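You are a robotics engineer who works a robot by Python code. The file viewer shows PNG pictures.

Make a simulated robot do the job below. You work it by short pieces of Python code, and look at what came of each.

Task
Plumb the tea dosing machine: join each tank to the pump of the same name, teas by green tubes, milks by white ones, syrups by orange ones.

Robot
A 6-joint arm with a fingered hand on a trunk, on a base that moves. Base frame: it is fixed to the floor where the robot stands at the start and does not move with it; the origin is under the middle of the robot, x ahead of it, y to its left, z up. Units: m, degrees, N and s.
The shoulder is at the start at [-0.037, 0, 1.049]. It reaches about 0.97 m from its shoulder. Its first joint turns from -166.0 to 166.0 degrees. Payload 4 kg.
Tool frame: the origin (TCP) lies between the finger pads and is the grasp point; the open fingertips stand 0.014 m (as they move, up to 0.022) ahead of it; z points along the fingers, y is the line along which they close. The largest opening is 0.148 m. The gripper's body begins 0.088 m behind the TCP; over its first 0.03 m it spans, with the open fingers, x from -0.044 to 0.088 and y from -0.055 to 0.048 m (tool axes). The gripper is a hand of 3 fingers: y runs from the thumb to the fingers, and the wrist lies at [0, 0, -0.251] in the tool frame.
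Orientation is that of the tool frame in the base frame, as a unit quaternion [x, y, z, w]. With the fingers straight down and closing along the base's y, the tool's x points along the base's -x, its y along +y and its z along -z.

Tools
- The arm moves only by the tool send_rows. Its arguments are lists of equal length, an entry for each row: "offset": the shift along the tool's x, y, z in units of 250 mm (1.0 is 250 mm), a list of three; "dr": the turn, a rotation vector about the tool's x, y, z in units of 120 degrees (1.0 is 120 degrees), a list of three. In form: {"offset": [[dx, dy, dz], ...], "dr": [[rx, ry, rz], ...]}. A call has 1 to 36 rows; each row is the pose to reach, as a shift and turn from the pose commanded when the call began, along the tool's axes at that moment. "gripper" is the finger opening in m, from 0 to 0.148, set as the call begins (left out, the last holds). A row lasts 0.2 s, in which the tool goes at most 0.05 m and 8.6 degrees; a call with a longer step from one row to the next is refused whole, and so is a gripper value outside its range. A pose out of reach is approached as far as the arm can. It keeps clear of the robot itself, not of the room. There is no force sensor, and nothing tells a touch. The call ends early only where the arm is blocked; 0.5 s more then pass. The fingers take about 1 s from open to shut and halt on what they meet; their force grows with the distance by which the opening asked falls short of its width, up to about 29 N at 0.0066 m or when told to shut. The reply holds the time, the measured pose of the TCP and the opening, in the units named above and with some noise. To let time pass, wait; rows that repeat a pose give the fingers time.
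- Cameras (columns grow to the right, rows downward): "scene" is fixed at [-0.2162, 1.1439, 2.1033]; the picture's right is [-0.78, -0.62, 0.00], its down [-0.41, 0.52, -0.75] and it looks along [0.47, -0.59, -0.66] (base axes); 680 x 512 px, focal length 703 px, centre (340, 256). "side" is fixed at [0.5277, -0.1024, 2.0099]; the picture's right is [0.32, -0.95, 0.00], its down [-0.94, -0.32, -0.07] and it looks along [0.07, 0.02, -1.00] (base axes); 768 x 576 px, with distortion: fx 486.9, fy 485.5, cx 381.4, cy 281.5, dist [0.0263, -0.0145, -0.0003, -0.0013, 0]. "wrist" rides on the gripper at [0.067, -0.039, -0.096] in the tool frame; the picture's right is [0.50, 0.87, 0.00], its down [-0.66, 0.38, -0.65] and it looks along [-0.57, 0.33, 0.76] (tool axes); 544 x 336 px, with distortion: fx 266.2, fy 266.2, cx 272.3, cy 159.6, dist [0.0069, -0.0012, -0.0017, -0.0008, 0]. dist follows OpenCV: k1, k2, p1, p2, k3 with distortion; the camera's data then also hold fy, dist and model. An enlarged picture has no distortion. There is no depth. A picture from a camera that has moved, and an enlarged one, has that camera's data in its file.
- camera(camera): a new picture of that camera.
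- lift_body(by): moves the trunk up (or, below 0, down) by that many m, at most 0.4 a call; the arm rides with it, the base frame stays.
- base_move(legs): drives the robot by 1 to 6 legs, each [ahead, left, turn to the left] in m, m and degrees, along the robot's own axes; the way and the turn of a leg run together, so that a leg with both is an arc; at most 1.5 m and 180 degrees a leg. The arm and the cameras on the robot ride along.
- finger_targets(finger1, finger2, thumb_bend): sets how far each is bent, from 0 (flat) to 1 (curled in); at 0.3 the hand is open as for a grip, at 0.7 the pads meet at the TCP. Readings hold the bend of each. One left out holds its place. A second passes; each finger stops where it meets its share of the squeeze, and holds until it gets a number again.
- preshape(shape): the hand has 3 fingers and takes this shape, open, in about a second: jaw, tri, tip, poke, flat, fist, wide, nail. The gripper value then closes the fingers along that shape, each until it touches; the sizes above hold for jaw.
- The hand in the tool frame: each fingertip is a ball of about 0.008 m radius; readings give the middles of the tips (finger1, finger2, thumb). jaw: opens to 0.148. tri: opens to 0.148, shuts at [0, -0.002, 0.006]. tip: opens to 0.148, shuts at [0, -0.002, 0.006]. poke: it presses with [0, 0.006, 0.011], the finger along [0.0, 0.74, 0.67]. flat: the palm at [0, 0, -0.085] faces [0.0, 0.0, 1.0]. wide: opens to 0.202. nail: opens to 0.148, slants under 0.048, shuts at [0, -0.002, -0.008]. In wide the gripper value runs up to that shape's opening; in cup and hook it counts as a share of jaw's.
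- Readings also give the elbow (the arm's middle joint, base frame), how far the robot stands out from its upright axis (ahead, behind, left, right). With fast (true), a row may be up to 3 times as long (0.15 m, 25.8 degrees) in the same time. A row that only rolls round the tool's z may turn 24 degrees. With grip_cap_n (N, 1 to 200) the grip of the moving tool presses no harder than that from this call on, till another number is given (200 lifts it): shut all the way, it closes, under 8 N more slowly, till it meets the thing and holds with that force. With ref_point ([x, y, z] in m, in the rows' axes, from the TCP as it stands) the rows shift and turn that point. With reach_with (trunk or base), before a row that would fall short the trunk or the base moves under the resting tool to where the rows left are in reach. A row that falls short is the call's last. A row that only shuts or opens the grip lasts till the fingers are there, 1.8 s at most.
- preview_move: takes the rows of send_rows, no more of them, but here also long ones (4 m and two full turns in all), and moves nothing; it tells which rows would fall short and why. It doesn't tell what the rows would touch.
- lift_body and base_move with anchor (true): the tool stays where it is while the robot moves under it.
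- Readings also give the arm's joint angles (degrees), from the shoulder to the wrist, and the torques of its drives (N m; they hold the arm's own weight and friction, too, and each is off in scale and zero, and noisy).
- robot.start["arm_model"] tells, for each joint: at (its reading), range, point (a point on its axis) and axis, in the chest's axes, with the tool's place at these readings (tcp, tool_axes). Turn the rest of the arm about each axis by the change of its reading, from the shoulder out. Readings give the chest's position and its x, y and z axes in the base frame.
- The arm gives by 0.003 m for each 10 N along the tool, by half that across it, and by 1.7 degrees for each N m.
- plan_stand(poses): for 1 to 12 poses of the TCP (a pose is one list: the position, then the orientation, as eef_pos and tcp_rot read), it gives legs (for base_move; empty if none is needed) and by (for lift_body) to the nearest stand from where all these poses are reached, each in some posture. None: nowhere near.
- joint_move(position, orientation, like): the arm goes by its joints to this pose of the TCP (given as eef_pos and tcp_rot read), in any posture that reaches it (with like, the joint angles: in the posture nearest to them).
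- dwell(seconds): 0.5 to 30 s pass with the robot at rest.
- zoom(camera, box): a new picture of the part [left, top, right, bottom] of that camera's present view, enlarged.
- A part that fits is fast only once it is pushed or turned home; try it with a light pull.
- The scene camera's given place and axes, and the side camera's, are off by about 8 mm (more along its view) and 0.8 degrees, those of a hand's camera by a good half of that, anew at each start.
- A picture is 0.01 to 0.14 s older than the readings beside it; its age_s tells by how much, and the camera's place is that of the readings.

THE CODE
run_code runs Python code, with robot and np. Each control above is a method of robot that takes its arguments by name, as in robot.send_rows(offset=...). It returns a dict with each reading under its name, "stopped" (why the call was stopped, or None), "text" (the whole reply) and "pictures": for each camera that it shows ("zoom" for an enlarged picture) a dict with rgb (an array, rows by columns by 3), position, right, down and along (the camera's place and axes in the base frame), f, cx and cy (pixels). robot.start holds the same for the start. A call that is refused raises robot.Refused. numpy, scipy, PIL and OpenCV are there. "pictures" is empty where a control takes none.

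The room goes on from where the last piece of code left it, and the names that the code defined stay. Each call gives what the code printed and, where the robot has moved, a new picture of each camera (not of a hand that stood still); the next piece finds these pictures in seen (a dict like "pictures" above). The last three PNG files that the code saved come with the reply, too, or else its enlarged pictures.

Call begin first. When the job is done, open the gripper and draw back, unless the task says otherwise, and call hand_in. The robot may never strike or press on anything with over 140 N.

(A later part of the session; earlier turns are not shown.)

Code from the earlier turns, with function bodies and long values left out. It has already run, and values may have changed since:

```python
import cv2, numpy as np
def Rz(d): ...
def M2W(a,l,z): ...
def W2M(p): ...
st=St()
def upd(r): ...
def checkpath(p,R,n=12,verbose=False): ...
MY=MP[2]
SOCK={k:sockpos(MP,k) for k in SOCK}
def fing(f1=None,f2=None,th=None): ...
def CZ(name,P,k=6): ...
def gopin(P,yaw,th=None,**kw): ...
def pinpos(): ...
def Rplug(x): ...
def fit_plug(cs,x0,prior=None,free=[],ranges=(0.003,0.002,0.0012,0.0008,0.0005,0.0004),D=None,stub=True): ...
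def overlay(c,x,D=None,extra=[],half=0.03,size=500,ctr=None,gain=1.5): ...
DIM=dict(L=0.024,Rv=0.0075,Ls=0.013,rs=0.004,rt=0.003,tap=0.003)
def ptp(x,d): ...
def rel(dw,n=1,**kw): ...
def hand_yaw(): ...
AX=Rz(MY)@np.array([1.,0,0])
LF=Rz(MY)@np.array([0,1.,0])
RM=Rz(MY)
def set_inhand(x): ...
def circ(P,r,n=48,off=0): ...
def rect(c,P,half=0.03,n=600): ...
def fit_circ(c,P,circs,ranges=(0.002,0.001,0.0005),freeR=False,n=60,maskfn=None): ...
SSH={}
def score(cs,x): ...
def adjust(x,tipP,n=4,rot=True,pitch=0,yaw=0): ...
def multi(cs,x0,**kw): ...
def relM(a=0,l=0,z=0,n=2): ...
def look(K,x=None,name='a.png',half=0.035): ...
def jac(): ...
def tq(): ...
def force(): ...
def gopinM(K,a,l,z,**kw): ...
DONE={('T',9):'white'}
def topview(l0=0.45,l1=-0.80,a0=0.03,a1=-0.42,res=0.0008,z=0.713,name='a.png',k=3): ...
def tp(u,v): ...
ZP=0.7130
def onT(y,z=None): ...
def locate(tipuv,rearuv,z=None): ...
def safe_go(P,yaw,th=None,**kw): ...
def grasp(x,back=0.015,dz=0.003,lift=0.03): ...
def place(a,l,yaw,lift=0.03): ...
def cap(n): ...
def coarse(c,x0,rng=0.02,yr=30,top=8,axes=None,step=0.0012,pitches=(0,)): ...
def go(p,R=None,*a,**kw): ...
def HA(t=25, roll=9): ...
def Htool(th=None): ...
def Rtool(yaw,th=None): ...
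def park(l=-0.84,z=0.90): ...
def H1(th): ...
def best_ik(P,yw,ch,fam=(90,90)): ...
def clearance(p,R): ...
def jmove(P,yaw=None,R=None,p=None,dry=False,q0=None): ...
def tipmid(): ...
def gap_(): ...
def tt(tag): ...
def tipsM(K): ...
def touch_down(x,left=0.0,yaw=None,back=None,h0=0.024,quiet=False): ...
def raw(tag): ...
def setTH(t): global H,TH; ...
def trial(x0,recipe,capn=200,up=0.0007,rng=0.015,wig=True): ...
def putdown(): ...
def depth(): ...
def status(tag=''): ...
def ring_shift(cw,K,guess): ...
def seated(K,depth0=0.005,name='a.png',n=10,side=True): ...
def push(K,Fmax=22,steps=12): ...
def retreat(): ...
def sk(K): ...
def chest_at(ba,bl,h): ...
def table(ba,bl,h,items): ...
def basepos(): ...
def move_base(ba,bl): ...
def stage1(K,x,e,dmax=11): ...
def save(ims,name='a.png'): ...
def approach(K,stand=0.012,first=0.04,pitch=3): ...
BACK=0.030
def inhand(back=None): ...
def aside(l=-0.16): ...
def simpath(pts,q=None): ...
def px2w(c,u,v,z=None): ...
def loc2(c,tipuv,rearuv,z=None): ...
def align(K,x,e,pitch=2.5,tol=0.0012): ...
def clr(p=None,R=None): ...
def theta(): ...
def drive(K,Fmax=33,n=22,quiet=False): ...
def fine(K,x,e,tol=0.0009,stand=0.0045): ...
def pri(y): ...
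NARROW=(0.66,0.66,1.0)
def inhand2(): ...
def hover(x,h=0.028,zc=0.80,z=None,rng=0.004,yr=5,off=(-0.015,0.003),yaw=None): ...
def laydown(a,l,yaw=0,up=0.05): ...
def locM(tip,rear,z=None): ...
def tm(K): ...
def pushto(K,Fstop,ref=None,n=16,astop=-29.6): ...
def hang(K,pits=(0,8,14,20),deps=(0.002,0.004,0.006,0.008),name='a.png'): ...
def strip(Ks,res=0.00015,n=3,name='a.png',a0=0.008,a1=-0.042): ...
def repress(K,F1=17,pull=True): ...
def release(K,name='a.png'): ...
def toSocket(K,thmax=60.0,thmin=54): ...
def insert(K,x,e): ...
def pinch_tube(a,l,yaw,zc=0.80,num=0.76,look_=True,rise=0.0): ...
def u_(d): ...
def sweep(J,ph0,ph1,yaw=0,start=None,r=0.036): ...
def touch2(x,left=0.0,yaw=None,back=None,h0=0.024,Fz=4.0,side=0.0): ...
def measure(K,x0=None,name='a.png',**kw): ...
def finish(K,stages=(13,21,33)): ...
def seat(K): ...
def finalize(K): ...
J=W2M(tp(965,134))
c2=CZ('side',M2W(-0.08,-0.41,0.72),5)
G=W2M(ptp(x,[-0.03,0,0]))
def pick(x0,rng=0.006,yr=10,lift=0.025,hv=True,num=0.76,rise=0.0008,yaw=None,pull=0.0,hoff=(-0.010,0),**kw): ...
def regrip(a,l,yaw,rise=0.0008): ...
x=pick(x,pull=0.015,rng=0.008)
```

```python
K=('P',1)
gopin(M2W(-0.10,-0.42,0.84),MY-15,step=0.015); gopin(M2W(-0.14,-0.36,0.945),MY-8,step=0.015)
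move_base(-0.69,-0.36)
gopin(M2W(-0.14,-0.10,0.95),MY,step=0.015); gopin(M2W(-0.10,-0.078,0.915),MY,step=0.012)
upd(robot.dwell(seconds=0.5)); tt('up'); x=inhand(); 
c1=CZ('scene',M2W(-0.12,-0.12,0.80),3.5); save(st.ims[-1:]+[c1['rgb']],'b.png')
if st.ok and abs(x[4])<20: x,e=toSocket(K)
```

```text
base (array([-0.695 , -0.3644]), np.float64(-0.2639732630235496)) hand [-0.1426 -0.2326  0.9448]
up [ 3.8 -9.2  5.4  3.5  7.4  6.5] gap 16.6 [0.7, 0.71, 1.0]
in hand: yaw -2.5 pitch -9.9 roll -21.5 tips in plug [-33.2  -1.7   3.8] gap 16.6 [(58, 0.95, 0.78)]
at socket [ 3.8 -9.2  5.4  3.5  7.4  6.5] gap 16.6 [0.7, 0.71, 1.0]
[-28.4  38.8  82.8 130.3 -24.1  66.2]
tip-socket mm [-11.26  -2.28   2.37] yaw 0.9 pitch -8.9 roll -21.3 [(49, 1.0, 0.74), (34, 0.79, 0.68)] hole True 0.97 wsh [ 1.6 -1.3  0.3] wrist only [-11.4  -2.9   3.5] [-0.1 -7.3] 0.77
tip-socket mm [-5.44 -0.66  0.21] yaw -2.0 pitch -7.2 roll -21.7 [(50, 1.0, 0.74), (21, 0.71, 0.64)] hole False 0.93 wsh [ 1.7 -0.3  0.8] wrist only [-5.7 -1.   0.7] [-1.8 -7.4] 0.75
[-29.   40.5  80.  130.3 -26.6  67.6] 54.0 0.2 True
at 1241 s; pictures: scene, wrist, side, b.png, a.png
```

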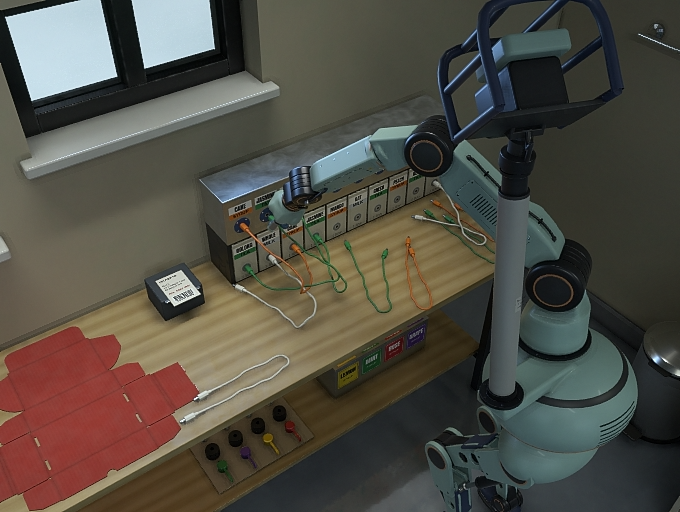

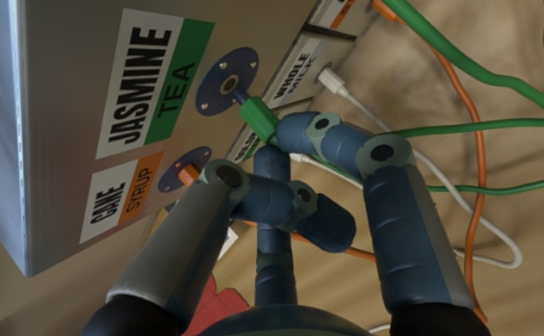

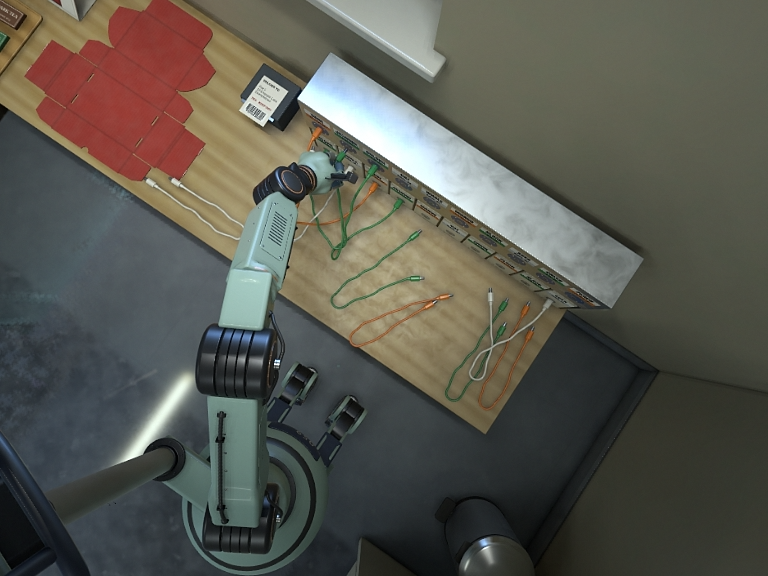

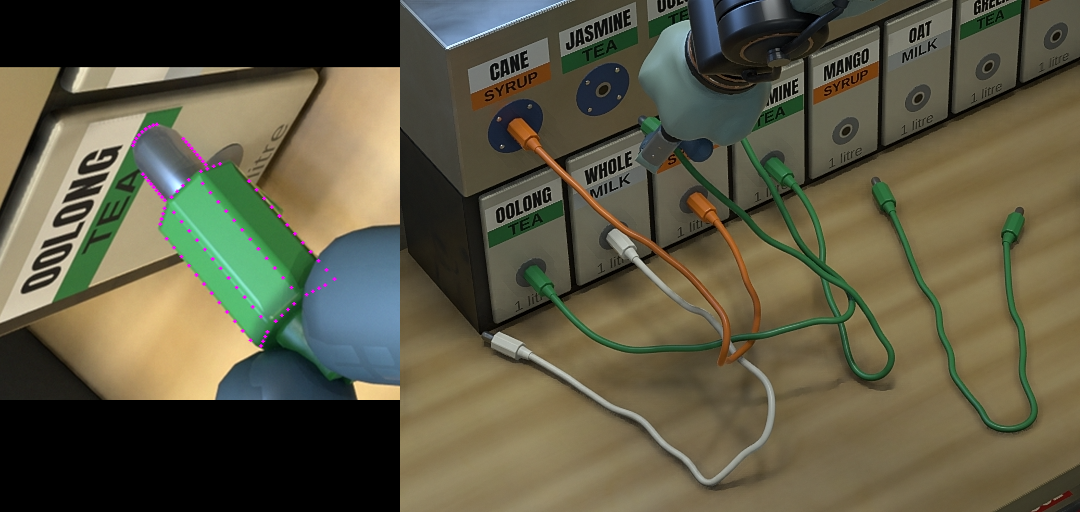

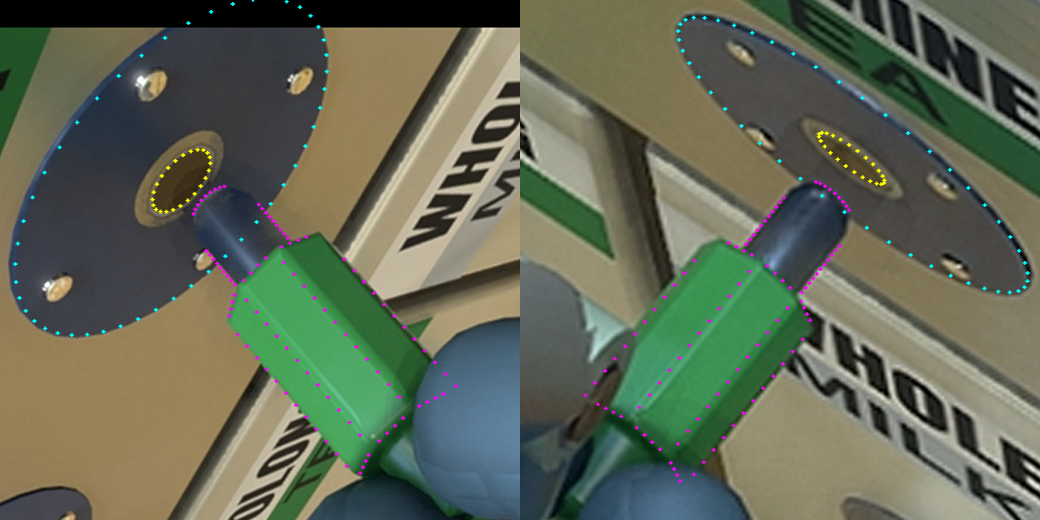

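```python
def hang(K,pits=(0,8,14,20),deps=(0.002,0.004,0.006,0.008),name='a.png'):
    cw=CZ('wrist',SOCK[K]-0.014*AX,3.3 if K[0]=='T' else 2.9); w,qc=ring_shift(cw,K,st.wsh)
    if qc>0.45 and np.linalg.norm(w-st.wsh)<0.004: st.wsh=w
    cw['position']=cw['position']+st.wsh; m=tipmid()+st.wsh; held=gap_()<24; off=getattr(st,'off',None)
    def pri(y):
        a=Rplug(y)[:,0]; t=((SOCK[K]+0.001*AX-y[:3])@AX)/(a@AX); d=y[:3]+t*a-SOCK[K]; r=[d@LF/0.0004,d[2]/0.0004,(y[3]-MY)/6]
        if held:
            o=Rplug([0,0,0,y[3],y[4],0]).T@(m-y[:3]); r.append(o[1]/0.0015)
            if off is not None: r.append((o[2]-off[2]/1000)/0.002)
        return r
    best=None; rolls=(-15,0,15) if (off is None or not held) else (st.roll-6,st.roll,st.roll+6)
    for dep in deps:
        for pit in pits:
            for ro in rolls:
                x=np.r_[0,0,0,MY,pit,ro]; x[:3]=SOCK[K]-Rplug(x)[:,0]*(DIM['Ls']-dep)
                x,D,q_=fit_plug([cw],x,prior=pri,ranges=(0.0014,0.0007,0.0004),stub=False); sc=sum(a*b*b for a,b in q_)-1.0*np.sum(np.square(pri(x)))
                if best is None or sc>best[0]: best=(sc,x,q_)
    _,x,q_=best; C=RM.T@(ptp(x,[-0.030,0,0])-SOCK[K])*1000; st.qh=q_[0][1]
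    print('hang gap',round((SOCK[K]-x[:3])@AX*1000,1),(x[3:]-[MY,0,0]).round(1),q_,'cone',C.round(1),'tips',tm(K).round(1),'ring',round(qc,2))
    cs=CZ('side',SOCK[K]-0.016*AX); cs['position']=cs['position']+SSH[K]
    st.ims=[overlay(c,x,size=480,half=0.033) for c in (cw,cs)]; save(st.ims,name); return x,C
def insert(K,x,e):
    xx=x.copy(); xx[:3]-=st.wsh; set_inhand(xx); st.t0=tq()
    o=Rplug([0,0,0,x[3],x[4],0]).T@(tipmid()-xx[:3])*1000; print('tips in plug',o.round(1)); st.off=o; st.roll=x[5]
    a0=tm(K)[0]-e[0]*1000
    relM(max(0,-e[0]*1000-2.0),-e[1]*800,-e[2]*800+0.04*x[4])
    pushto(K,3.0,astop=a0+2.3); pit=x[4]
    for i in range(4):
        x,C=hang(K,pits=(pit-4,pit+3),deps=(0.001,0.003,0.005,0.007)); g=(SOCK[K]-x[:3])@AX*1000; pit=x[4]
        if st.qh<0.6 or g>11.6: print('UNSURE/NOT IN'); st.ok=False; return x,g
        if np.hypot(C[1],C[2])<2.8: break
        c=np.clip(-0.75*C,-4.5,4.5); relM(1.2 if force()[0]<3 else 0.3,c[1],c[2],n=3); pit-=np.degrees(c[2]/40); print(force())
    return finish(K,stages=(7.5,13,20,27,33))
x,g=insert(K,x,e); print(g,st.ok)
if st.ok:
    seat(K); x,C=hang(K,pits=(0,),deps=(0.013,))
```

```text
tips in plug [-31.1  -1.4   3.9]
a-43.2 l2.0 z6.8 g16.6 F[0.  0.1 0.2] | a-41.1 l2.5 z8.8 g17.1 F[ 1.   0.1 -0. ] | a-40.5 l1.5 z8.8 g17.0 F[2.8 0.1 0.1] there
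hang gap 9.4 [ -1.6  -7.7 -21.2] [(28, 1.0)] cone [-39.1   1.5   5.7] tips [-40.1   0.1   8.2] ring 0.77
[ 2.4 -0.3  0.2]
hang gap 8.0 [ -1.3  -1.3 -23.8] [(28, 1.0)] cone [-38.    1.1   1.4] tips [-40.    0.    3.2] ring 0.62
hang gap 8.1 [ -0.9  -1.9 -23.8] [(28, 1.0)] cone [-38.    0.9   1.7] tips [-40.    0.    3.2] ring 0.62
a-37.5 l0.0 z0.6 g17.6 F[ 3.8 -0.5 -0.3] | a-36.1 l-2.1 z0.8 g16.1 F[ 7.4 -0.5 -0.8] | a-36.6 l-0.5 z-0.3 g17.7 F[ 9.1 -0.  -0.6] force
hang gap 5.9 [  0.    3.7 -26. ] [(29, 0.97)] cone [-35.8   0.   -2.2] tips [-35.9  -0.7  -0.1] ring 0.7
a-34.1 l0.5 z2.0 g17.9 F[10.   0.3 -0.2] | a-34.9 l-0.9 z2.8 g16.3 F[12.8 -0.  -0.5] | a-33.7 l-0.5 z2.2 g17.9 F[15.4 -0.3 -0.5] force
hang gap 5.1 [  0.3   1.7 -26. ] [(29, 1.0)] cone [-35.1   0.2  -0.7] tips [-33.7  -0.1   2.4] ring 0.52
a-33.5 l1.0 z2.4 g17.0 F[18.2 -0.1 -1.6] | a-31.8 l1.0 z1.4 g16.3 F[22.  -0.7 -2.1] force
hang gap 4.5 [ -0.7   4.9 -26.4] [(34, 0.94)] cone [-34.4   0.5  -2.7] tips [-31.7  -0.4   0.5] ring 0.73
a-27.4 l-2.0 z2.6 g18.2 F[17.9 -0.1  0.2] there
hang gap 0.1 [  0.9  -1.2 -27.3] [(31, 0.97)] cone [-30.1  -0.4   1. ] tips [-28.4  -1.4   2.6] ring 0.65
0.06751147912434166 True
seat tips [-28.2 -11.    3.1 -28.1   7.4   4. ] gap 18.4 F [19.  -0.2  1.1]
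hang gap 0.0 [  0.6  -2.3 -26.9] [(31, 0.9)] cone [-30.   -0.2   1.6] tips [-27.2  -1.1   4.4] ring 0.53
at 1257 s; pictures: scene, wrist, side, a.png
```

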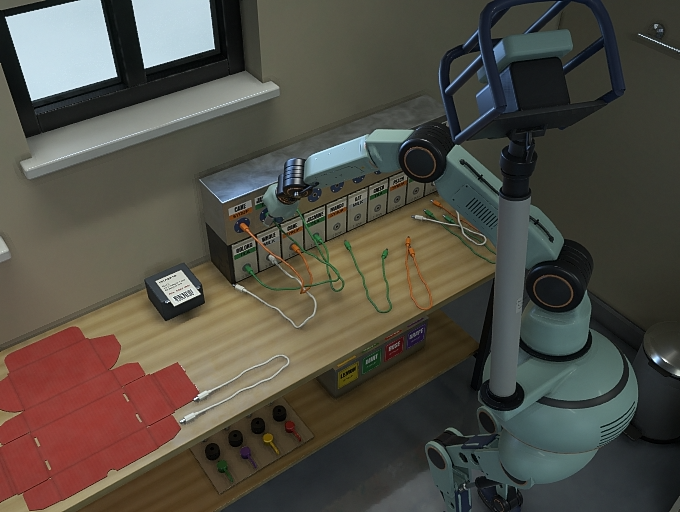

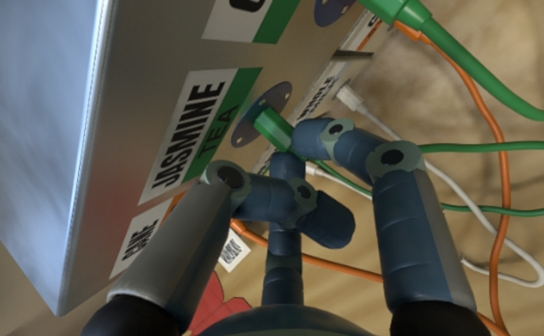

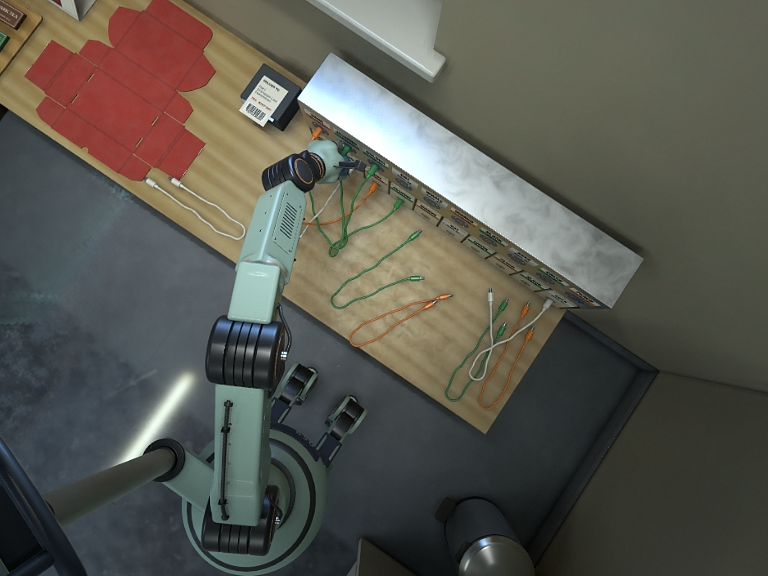

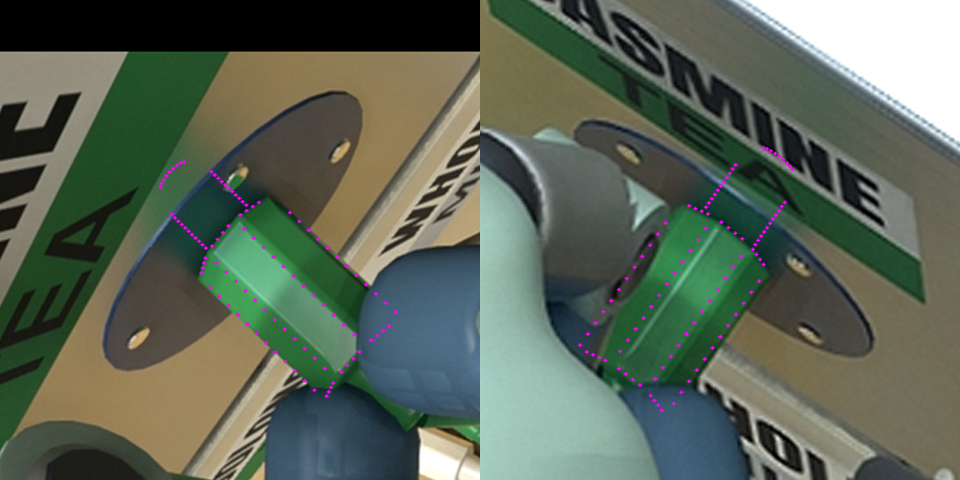

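```python
xs,gap=release(K,name=None); DONE[K]=round(gap*1000,1); retreat(); st.off=None
gopin(M2W(-0.14,-0.09,0.99),MY-5); gopin(M2W(-0.20,-0.12,0.99),MY)
topview(-0.15,-0.80,0.03,-0.42,res=0.00055,name='b.png')
strip([('P',0),('P',1),('P',2),('T',0),('T',1),('T',2),('T',3)],name='c.png');
```

```text
pull tips [-33.1  -8.7   9.9 -31.9   6.    9. ] gap 14.8 F [-2.1 -1.4  2.3]
('P', 1) gap mm 0.1 yaw 1.2 pitch -1.0 roll -4.4 [(27, 0.7), (40, 0.95)] ring 0.48 [ 0.4 -1.1 -0.1]
at 1270 s; pictures: scene, wrist, side, b.png, c.png
```

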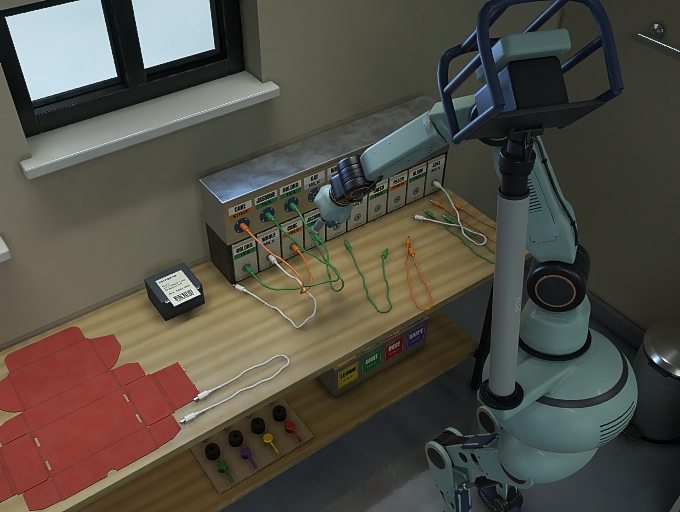

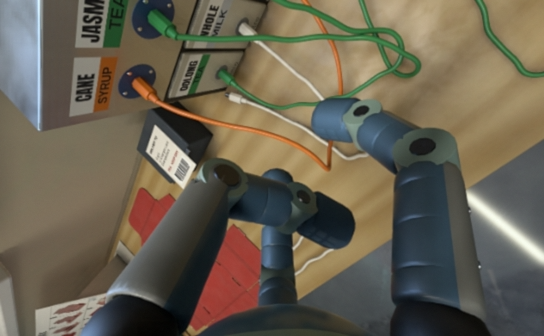

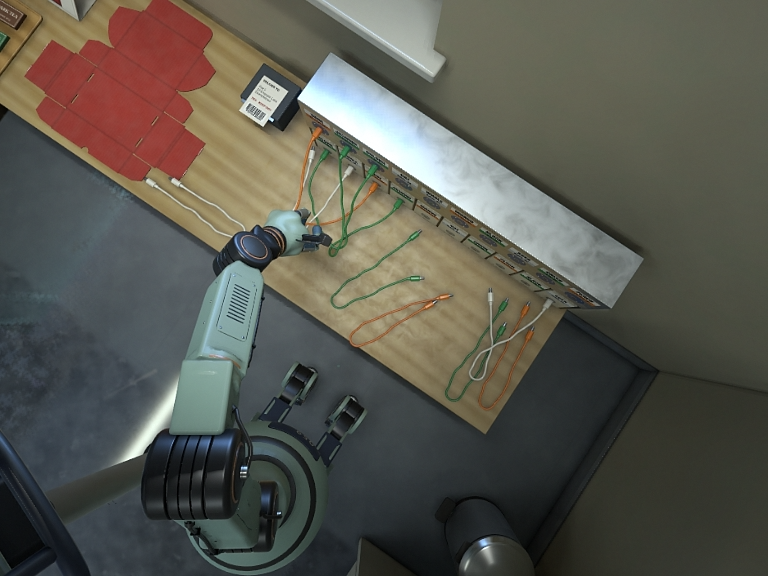

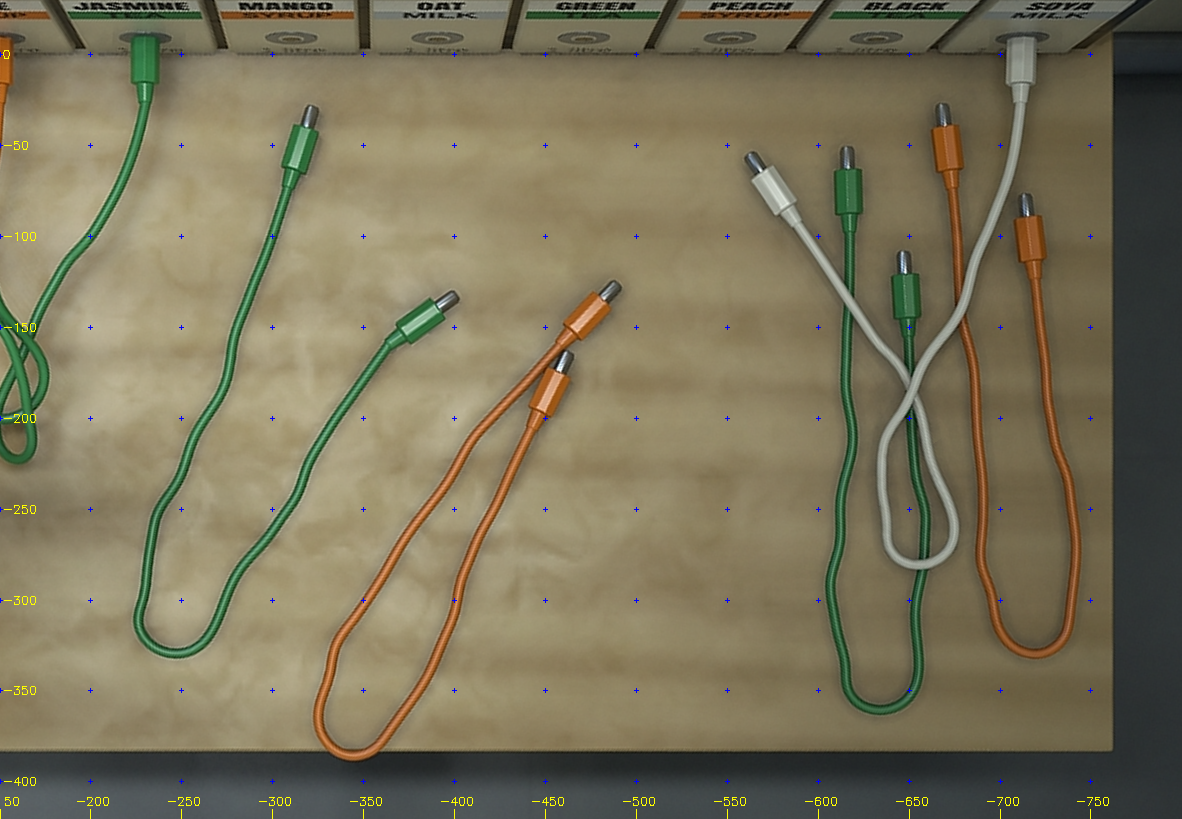

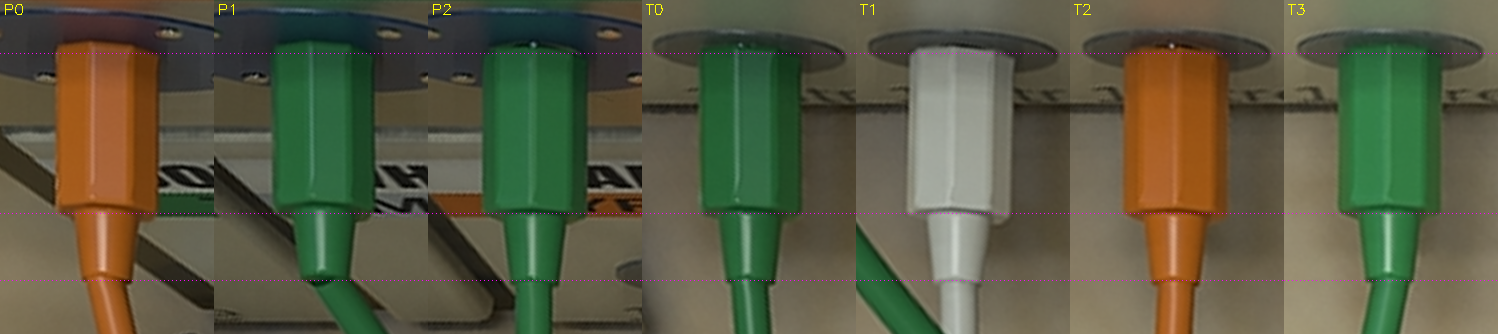

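```python
gopin(M2W(-0.24,-0.25,0.95),MY-15)
move_base(-0.69,-0.52)
upd(robot.lift_body(by=-0.06)); print(st.ch[0],W2M(pinpos()))
def nudge(a,l,yaw,da,dl,zc=0.80):
    G=M2W(a,l,ZP); gopin(G+[0,0,max(zc,min(pinpos()[2],0.88))-ZP],MY+yaw); fing(*NARROW)
    gopin(G+[0,0,0.02],MY+yaw,step=0.015); gopin(G+[0,0,0.0025],MY+yaw,step=0.006); tt('down')
    gopin(M2W(a+da,l+dl,ZP+0.0025),MY+yaw,step=0.006); n=np.hypot(da,dl); relM(-2*da/n,-2*dl/n,0); rel([0,0,0.04],3)
nudge(-0.228,-0.433,-24,-0.012,-0.028)
gopin(M2W(-0.27,-0.38,0.82),MY-25); c2=CZ('side',M2W(-0.16,-0.46,0.72),5); save(c2['rgb'])
```

```text
base (array([-0.6871, -0.5168]), np.float64(-0.16397326302354998)) hand [-0.2361 -0.405   0.9507]
[ 0.0254 -0.1276  1.034 ] [-0.2357 -0.4052  0.8909]
down [  0.1 -13.9  -0.9   0.9  12.9  -0.4] gap 26.8 [0.66, 0.66, 1.0]
at 1285 s; pictures: scene, wrist, side, a.png
```

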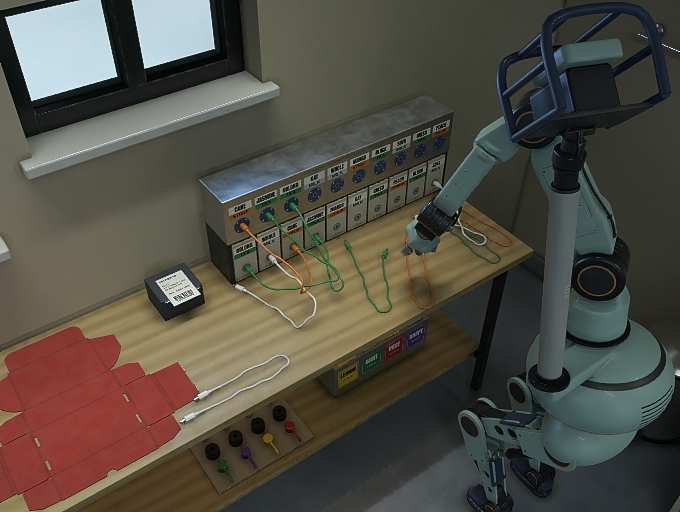

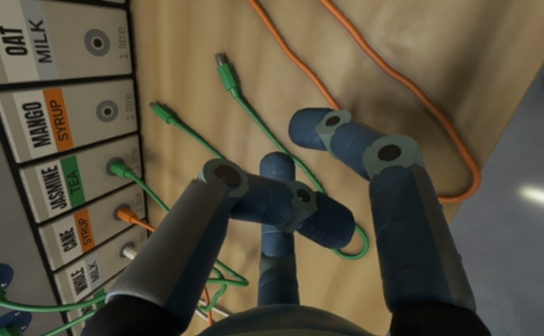

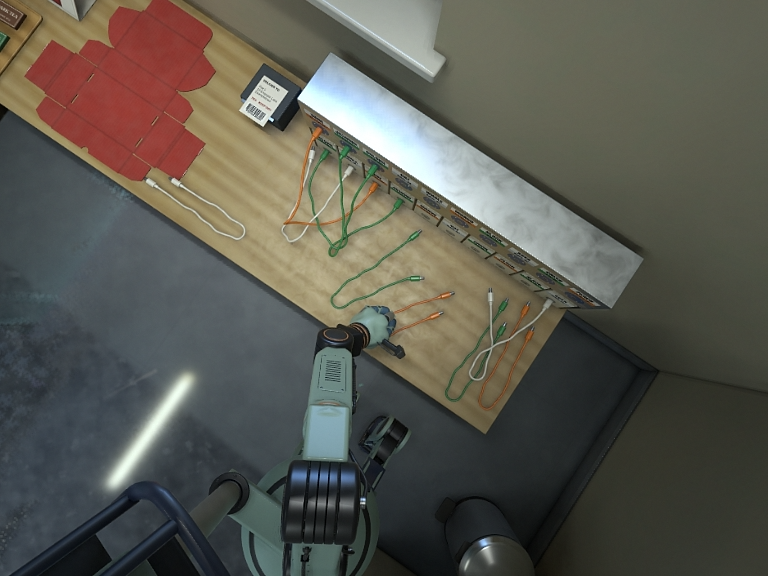

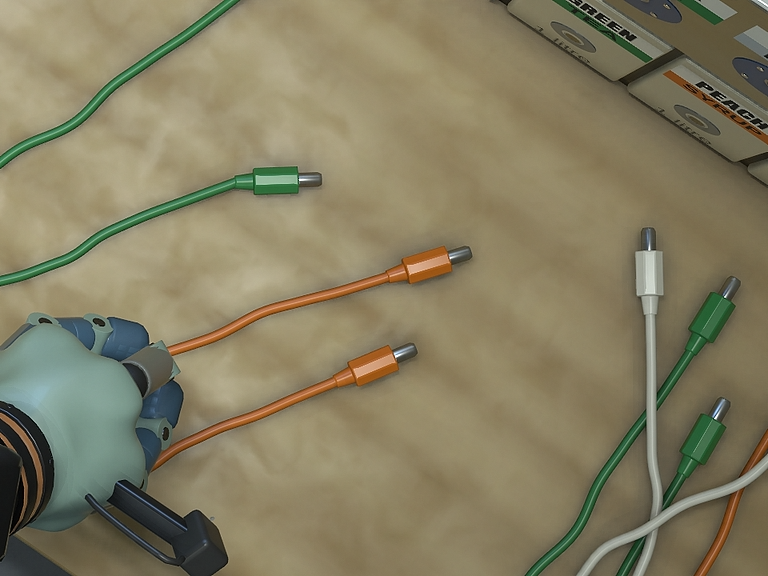

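```python
gopin(M2W(-0.24,-0.25,0.88),MY-15)
move_base(-0.69,-0.612)
gopin(M2W(-0.17,-0.33,0.86),MY-15)
x=locM((-29,-322),(-73,-309))
x=pick(x,pull=0.01)
```

```text
base (array([-0.6916, -0.6126]), np.float64(-0.16397326302354998)) hand [-0.2417 -0.3441  0.8791]
side [-0.0408 -0.3181  0.713 ] [-17.7  -0.9  -2.4] [(69, 0.94, 0.76)]
wrist [-0.0406 -0.3185  0.7132] [-17.4  -1.    4. ] [(71, 0.97, 0.77)] d [ 0.3 -0.3  0.2] q [-33.4  53.6  70.1 124.8 -37.9  91.9]
  down 4 [ 0.1 -1.8 -1. ] [  2.  -12.    1.8   2.4  13.4   0.9] [ 2.   0.3 -4.3] from [  0.4 -12.3  -0.    0.5  12.2   0.8]
shut [  4.5 -10.2   6.1   6.2   5.7   9.9] gap 16.4 [0.71, 0.73, 1.0]
lifted [  4.5 -10.2   6.1   6.2   5.7   9.9] gap 16.4 [0.71, 0.73, 1.0]
in hand: yaw -8.1 pitch 5.2 roll -4.1 tips in plug [-32.6  -1.4   3.6] gap 16.4 [(76, 0.99, 0.86)]
at 1306 s; pictures: scene, wrist, side, a.png
```

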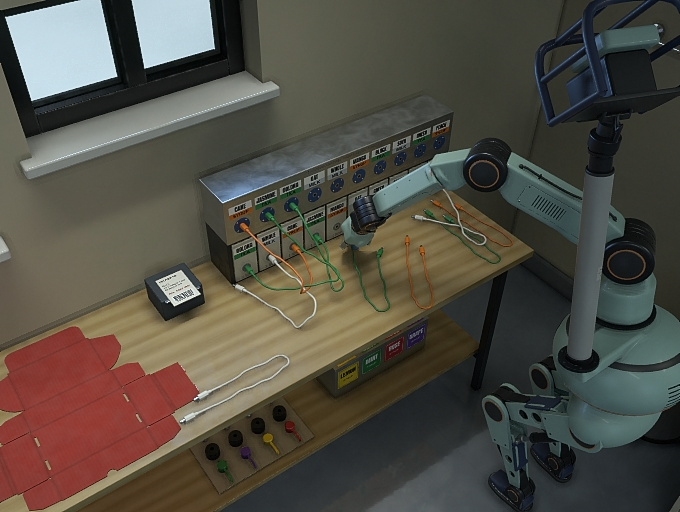

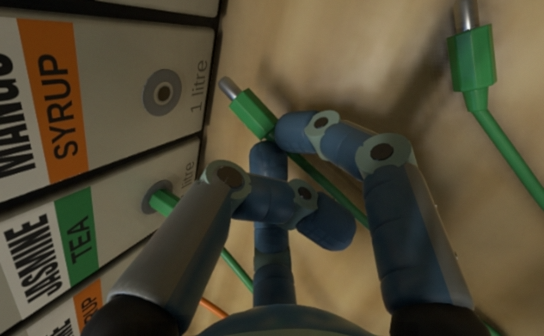

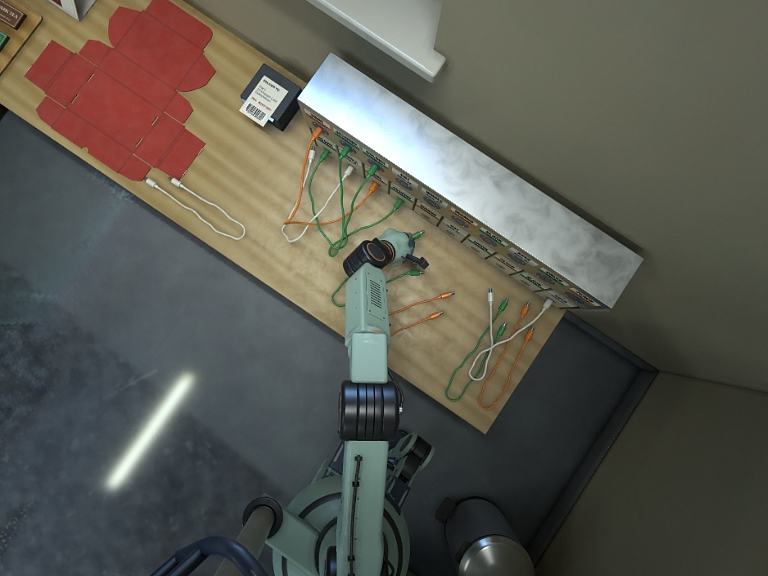

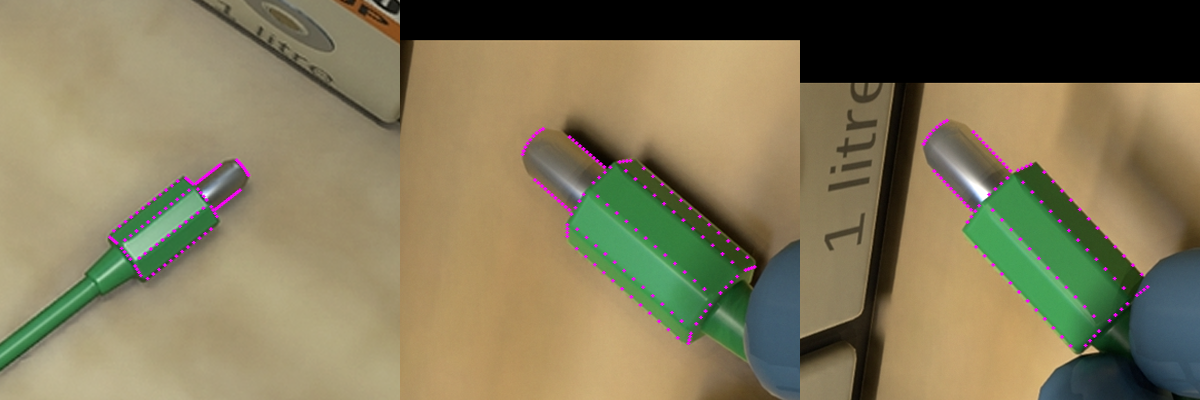

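```python
def centre(x,back=None):
    back=BACK if back is None else back
    for i in range(2):
        yw=hand_yaw(); cw=CZ('wrist',ptp(x,[-0.006,0,0]),3.6); P=pinpos(); zz=P[2]-st.zrel
        x1,q_=multi([cw],x,prior=lambda y:[(y[2]-zz)/2e-4,y[4]/1.0],starts=coarse(cw,x,0.004,10)+[x])
        G=ptp(x1,[-back,0,0]); d=Rz(yw).T@(G-P)*1000; print('  centre',d.round(1),'yaw',round(x1[3]-yw,1),q_)
        if q_[0][1]<0.7 or np.abs(d[:2]).max()>5: return x
        x=x1
        if abs(d[1])<0.55 and abs(d[0])<1.2: break
        rel(Rz(yw)@[d[0]*0.8/1000,d[1]*0.85/1000,0],2)
    return x
def pick(x0,rng=0.006,yr=10,lift=0.025,hv=True,num=0.76,rise=0.0008,yaw=None,pull=0.0,hoff=(-0.010,0),**kw):
    x=hover(x0,rng=rng,yr=yr,off=hoff,yaw=yaw) if hv else x0
    if hv and not st.ok: save(st.ims); print('NOT FOUND'); return x
    touch2(x,yaw=yaw,**kw)
    if not st.ok: print('BLOCKED'); st.ims=st.ims[:2]+[overlay(CZ('wrist',x[:3],2.5),x,size=400,half=0.04)]; save(st.ims); return x
    if rise: rel([0,0,rise],1)
    st.zrel=rise+0.0001; x=centre(x,kw.get('back'))
    fing(num,num); tt('shut')
    rel(Rz(hand_yaw())@[-pull,0,lift],5); upd(robot.dwell(seconds=0.5)); tt('lifted')
    return inhand()
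gopin(M2W(-0.08,-0.37,0.745),MY-10,step=0.012)
x=regrip(-0.075,-0.40,-8)
```

```text
wrist [-0.0467 -0.4146  0.7132] [-36.   -0.4  -0.2] [(82, 0.96, 0.81)] d [-6.  -6.9  0.2] q [-25.6  46.5  84.4 114.8 -27.8  96.1]
wrist [-0.0483 -0.4147  0.7132] [-35.7  -1.1  -0.8] [(71, 0.99, 0.79)] d [-1.2 -1.  -0.1] q [-28.6  51.7  73.1 125.9 -43.8 103.6]
  down 5 [-0.4  1.9 -0.1] [  0.7 -13.5   0.4   1.2  12.9   2. ] [ 0.2  0.  -6.4] from [  0.3 -13.9   0.4   0.2  12.    0. ]
  centre [ 0.6 -0.7 -0.3] yaw 0.1 [(66, 0.94, 0.78)]
  centre [ 0.5 -0.5 -0.3] yaw 0.2 [(66, 0.92, 0.75)]
shut [ 3.5 -9.1  5.1  4.7  7.4  5.2] gap 16.5 [0.7, 0.7, 1.0]
lifted [ 3.5 -9.1  5.1  4.7  7.4  5.2] gap 16.5 [0.7, 0.7, 1.0]
in hand: yaw -0.9 pitch 0.3 roll 6.6 tips in plug [-29.3   1.3  -0.1] gap 16.5 [(69, 1.0, 0.8)]
at 1330 s; pictures: scene, wrist, side, a.png
```

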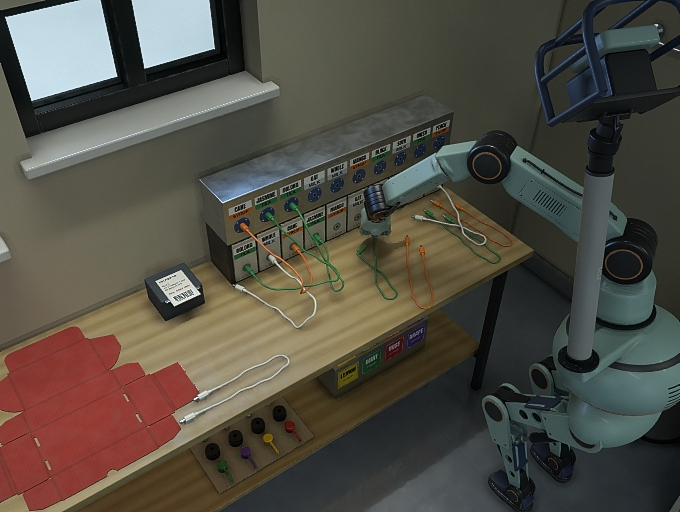

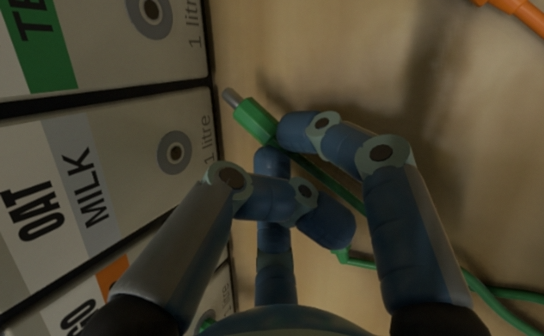

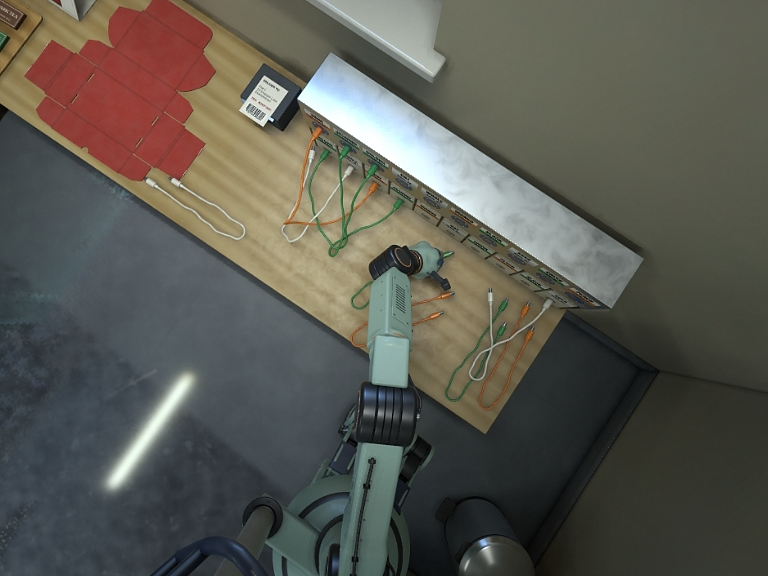

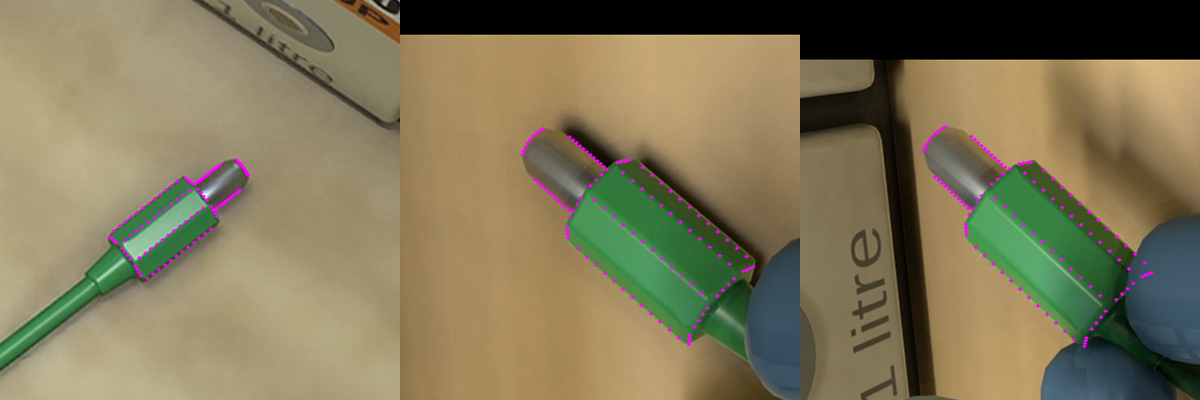

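```python
K=('T',6)
gopin(M2W(-0.095,-0.44,0.775),MY-15,step=0.012); gopin(M2W(-0.09,-0.468,0.76),MY-2,step=0.012); x=inhand()
x,e=toSocket(K,thmax=58.5)
if st.ok:
    cp=checkpath(st.p+0.035*AX,st.R,n=4); print(cp[-1].round(0))
    if cp[:,3].max()<161:
        x,g=insert(K,x,e); print(g,st.ok)
        if st.ok: seat(K); x,C=hang(K,pits=(0,),deps=(0.013,))
```

```text
in hand: yaw -4.7 pitch 1.0 roll 5.9 tips in plug [-29.9  -0.2  -1. ] gap 16.5 [(69, 0.99, 0.81)]
at socket [ 3.5 -9.1  5.1  4.7  7.4  5.2] gap 16.5 [0.7, 0.7, 1.0]
[-13.9  42.4  91.7 109.4  -7.7  76.1]
tip-socket mm [-12.    -2.49  -2.46] yaw -1.9 pitch 1.8 roll 15.4 [(65, 0.8, 0.68), (49, 0.82, 0.79)] hole True 0.88 wsh [-0.1 -0.7 -0.5] wrist only [-13.4  -4.4   0.6] [-0.8  0.7] 0.81
tip-socket mm [-4.98 -0.18 -0.77] yaw -0.4 pitch 0.0 roll 7.4 [(69, 0.74, 0.68), (45, 0.53, 0.64)] hole True 0.99 wsh [-0.3  0.1 -0.1] wrist only [-5.6 -1.5  1.3] [-0.9  1. ] 0.79
tip-socket mm [-4.93 -0.21 -0.7 ] yaw -0.6 pitch 0.3 roll 7.3 [(69, 0.75, 0.69), (45, 0.53, 0.62)] hole True 0.98 wsh [-0.3  0.1 -0.1] wrist only [-5.6 -1.5  1.3] [-0.9  0.9] 0.8
tip-socket mm [-4.97 -0.19 -0.76] yaw -0.6 pitch 0.2 roll 14.3 [(65, 0.65, 0.66), (47, 0.55, 0.66)] hole True 0.99 wsh [-0.3  0.1 -0.1] wrist only [-5.6 -1.5  1.3] [-0.9  1. ] 0.8
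[-14.   42.9  89.9 117.5  -8.2  68. ] 57.0 4.8 True
[-13.  47.  81. 143. -11.  42.   0.]
tips in plug [-30.3  -0.    1.5]
a-43.5 l1.1 z0.9 g16.5 F[ 0.7  0.1 -0.4] | a-41.3 l0.6 z0.6 g16.0 F[ 1.8 -0.1 -0.3] | a-39.0 l1.8 z0.6 g18.7 F[ 3.4  0.  -0.1] there
hang gap 10.2 [-0.1 -0.6  8.7] [(44, 0.89)] cone [-40.2  -0.5   0.6] tips [-38.8   1.5   0.5] ring 0.67
hang gap 10.1 [-0.5  0.4  8.8] [(38, 0.95)] cone [-40.1  -0.1   0. ] tips [-38.8   1.3   0.6] ring 0.7
a-38.1 l0.9 z-0.8 g18.4 F[ 5.8 -0.2 -0.1] | a-37.5 l1.6 z1.2 g18.4 F[ 5.7  0.1 -0.1] | a-36.4 l0.9 z-1.2 g17.9 F[7.9 0.1 0.5] force
hang gap 6.9 [-1.5  3.6  9.6] [(42, 0.95)] cone [-36.9   0.5  -1.8] tips [-36.   1.  -1.] ring 0.7
a-35.0 l1.1 z-0.8 g18.7 F[11.4 -0.2 -0.4] | a-35.2 l-0.9 z0.0 g18.1 F[12.3  0.5 -0.1] | a-33.8 l-0.0 z-0.1 g18.2 F[14.7  0.7 -0.9] force
hang gap 5.9 [-1.8  2.7 11.2] [(41, 0.9)] cone [-35.9   0.9  -1.2] tips [-34.5   1.4   0.4] ring 0.78
a-34.2 l0.4 z-0.8 g17.6 F[16.7 -0.3 -0.8] | a-33.8 l1.6 z1.5 g17.6 F[21.2 -0.4 -1.8] force
hang gap 5.5 [-1.3  1.9 11.7] [(39, 0.92)] cone [-35.5   0.7  -1. ] tips [-34.4   0.2   0.6] ring 0.83
a-30.6 l-0.8 z-0.1 g18.7 F[17.2 -0.3 -1.8] | a-29.8 l-0.0 z0.3 g18.7 F[19.3  0.5 -1.3] | a-28.6 l-0.9 z1.8 g17.2 F[22.5 -0.5 -1.7] there
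hang gap -0.0 [-0.8  1.   8.1] [(38, 0.97)] cone [-30.    0.2   0.1] tips [-27.6  -0.6   2.1] ring 0.73
-0.039290097972830285 True
seat tips [-28.4  -9.7   3.6 -26.3   7.7   4.1] gap 17.5 F [21.2  0.3  1.1]
hang gap 0.0 [ 1.  -2.2 22.9] [(35, 1.0)] cone [-30.   -0.5   1.4] tips [-27.   -1.2   3.9] ring 0.7
at 1351 s; pictures: scene, wrist, side, a.png
```

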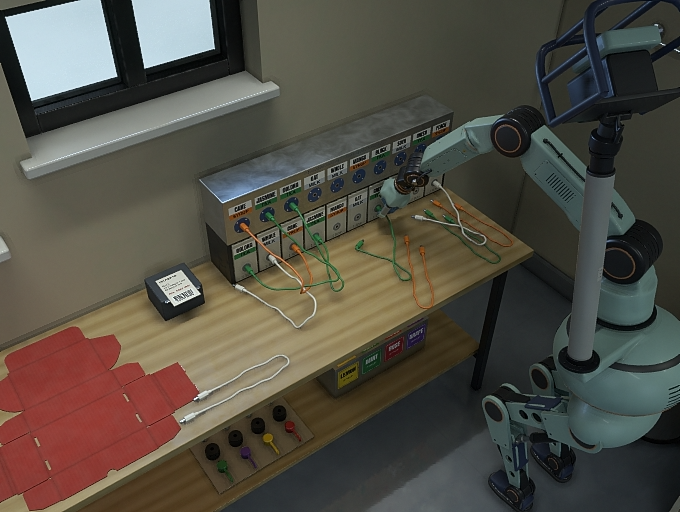

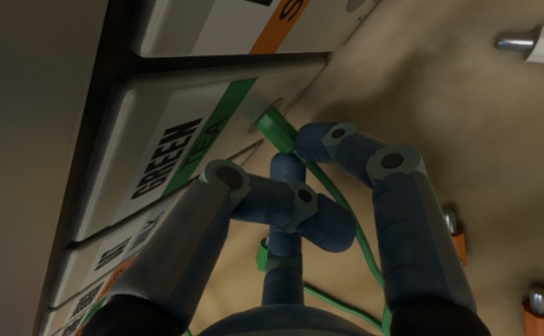

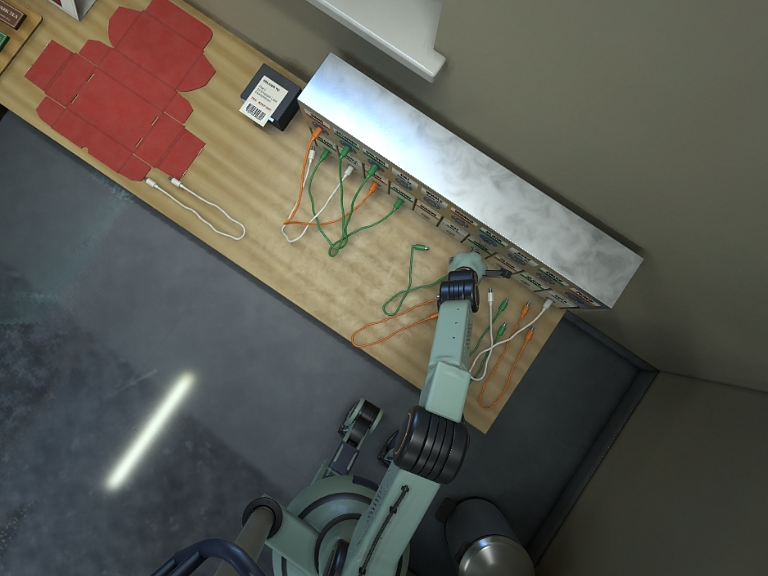

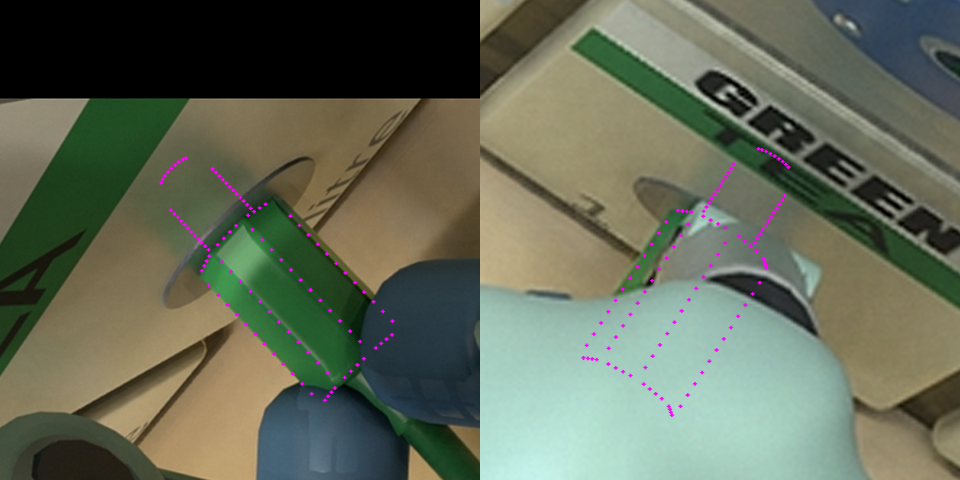

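```python
xs,gap=release(K,name=None); DONE[K]=round(gap*1000,1); retreat(); st.off=None
gopin(M2W(-0.14,-0.42,0.90),MY-10); gopin(M2W(-0.22,-0.17,0.99),MY-5)
topview(-0.20,-0.80,0.03,-0.42,res=0.00055,name='b.png');
```

```text
pull tips [-30.9  -8.9   6.4 -31.1   7.6   6.4] gap 16.6 F [-4.  -0.7  3.4]
('T', 6) gap mm 0.5 yaw 1.0 pitch -2.1 roll -20.9 [(36, 0.86), (40, 0.82)] ring 0.6 [-0.1 -0.1 -0.1]
at 1365 s; pictures: scene, wrist, side, b.png
```

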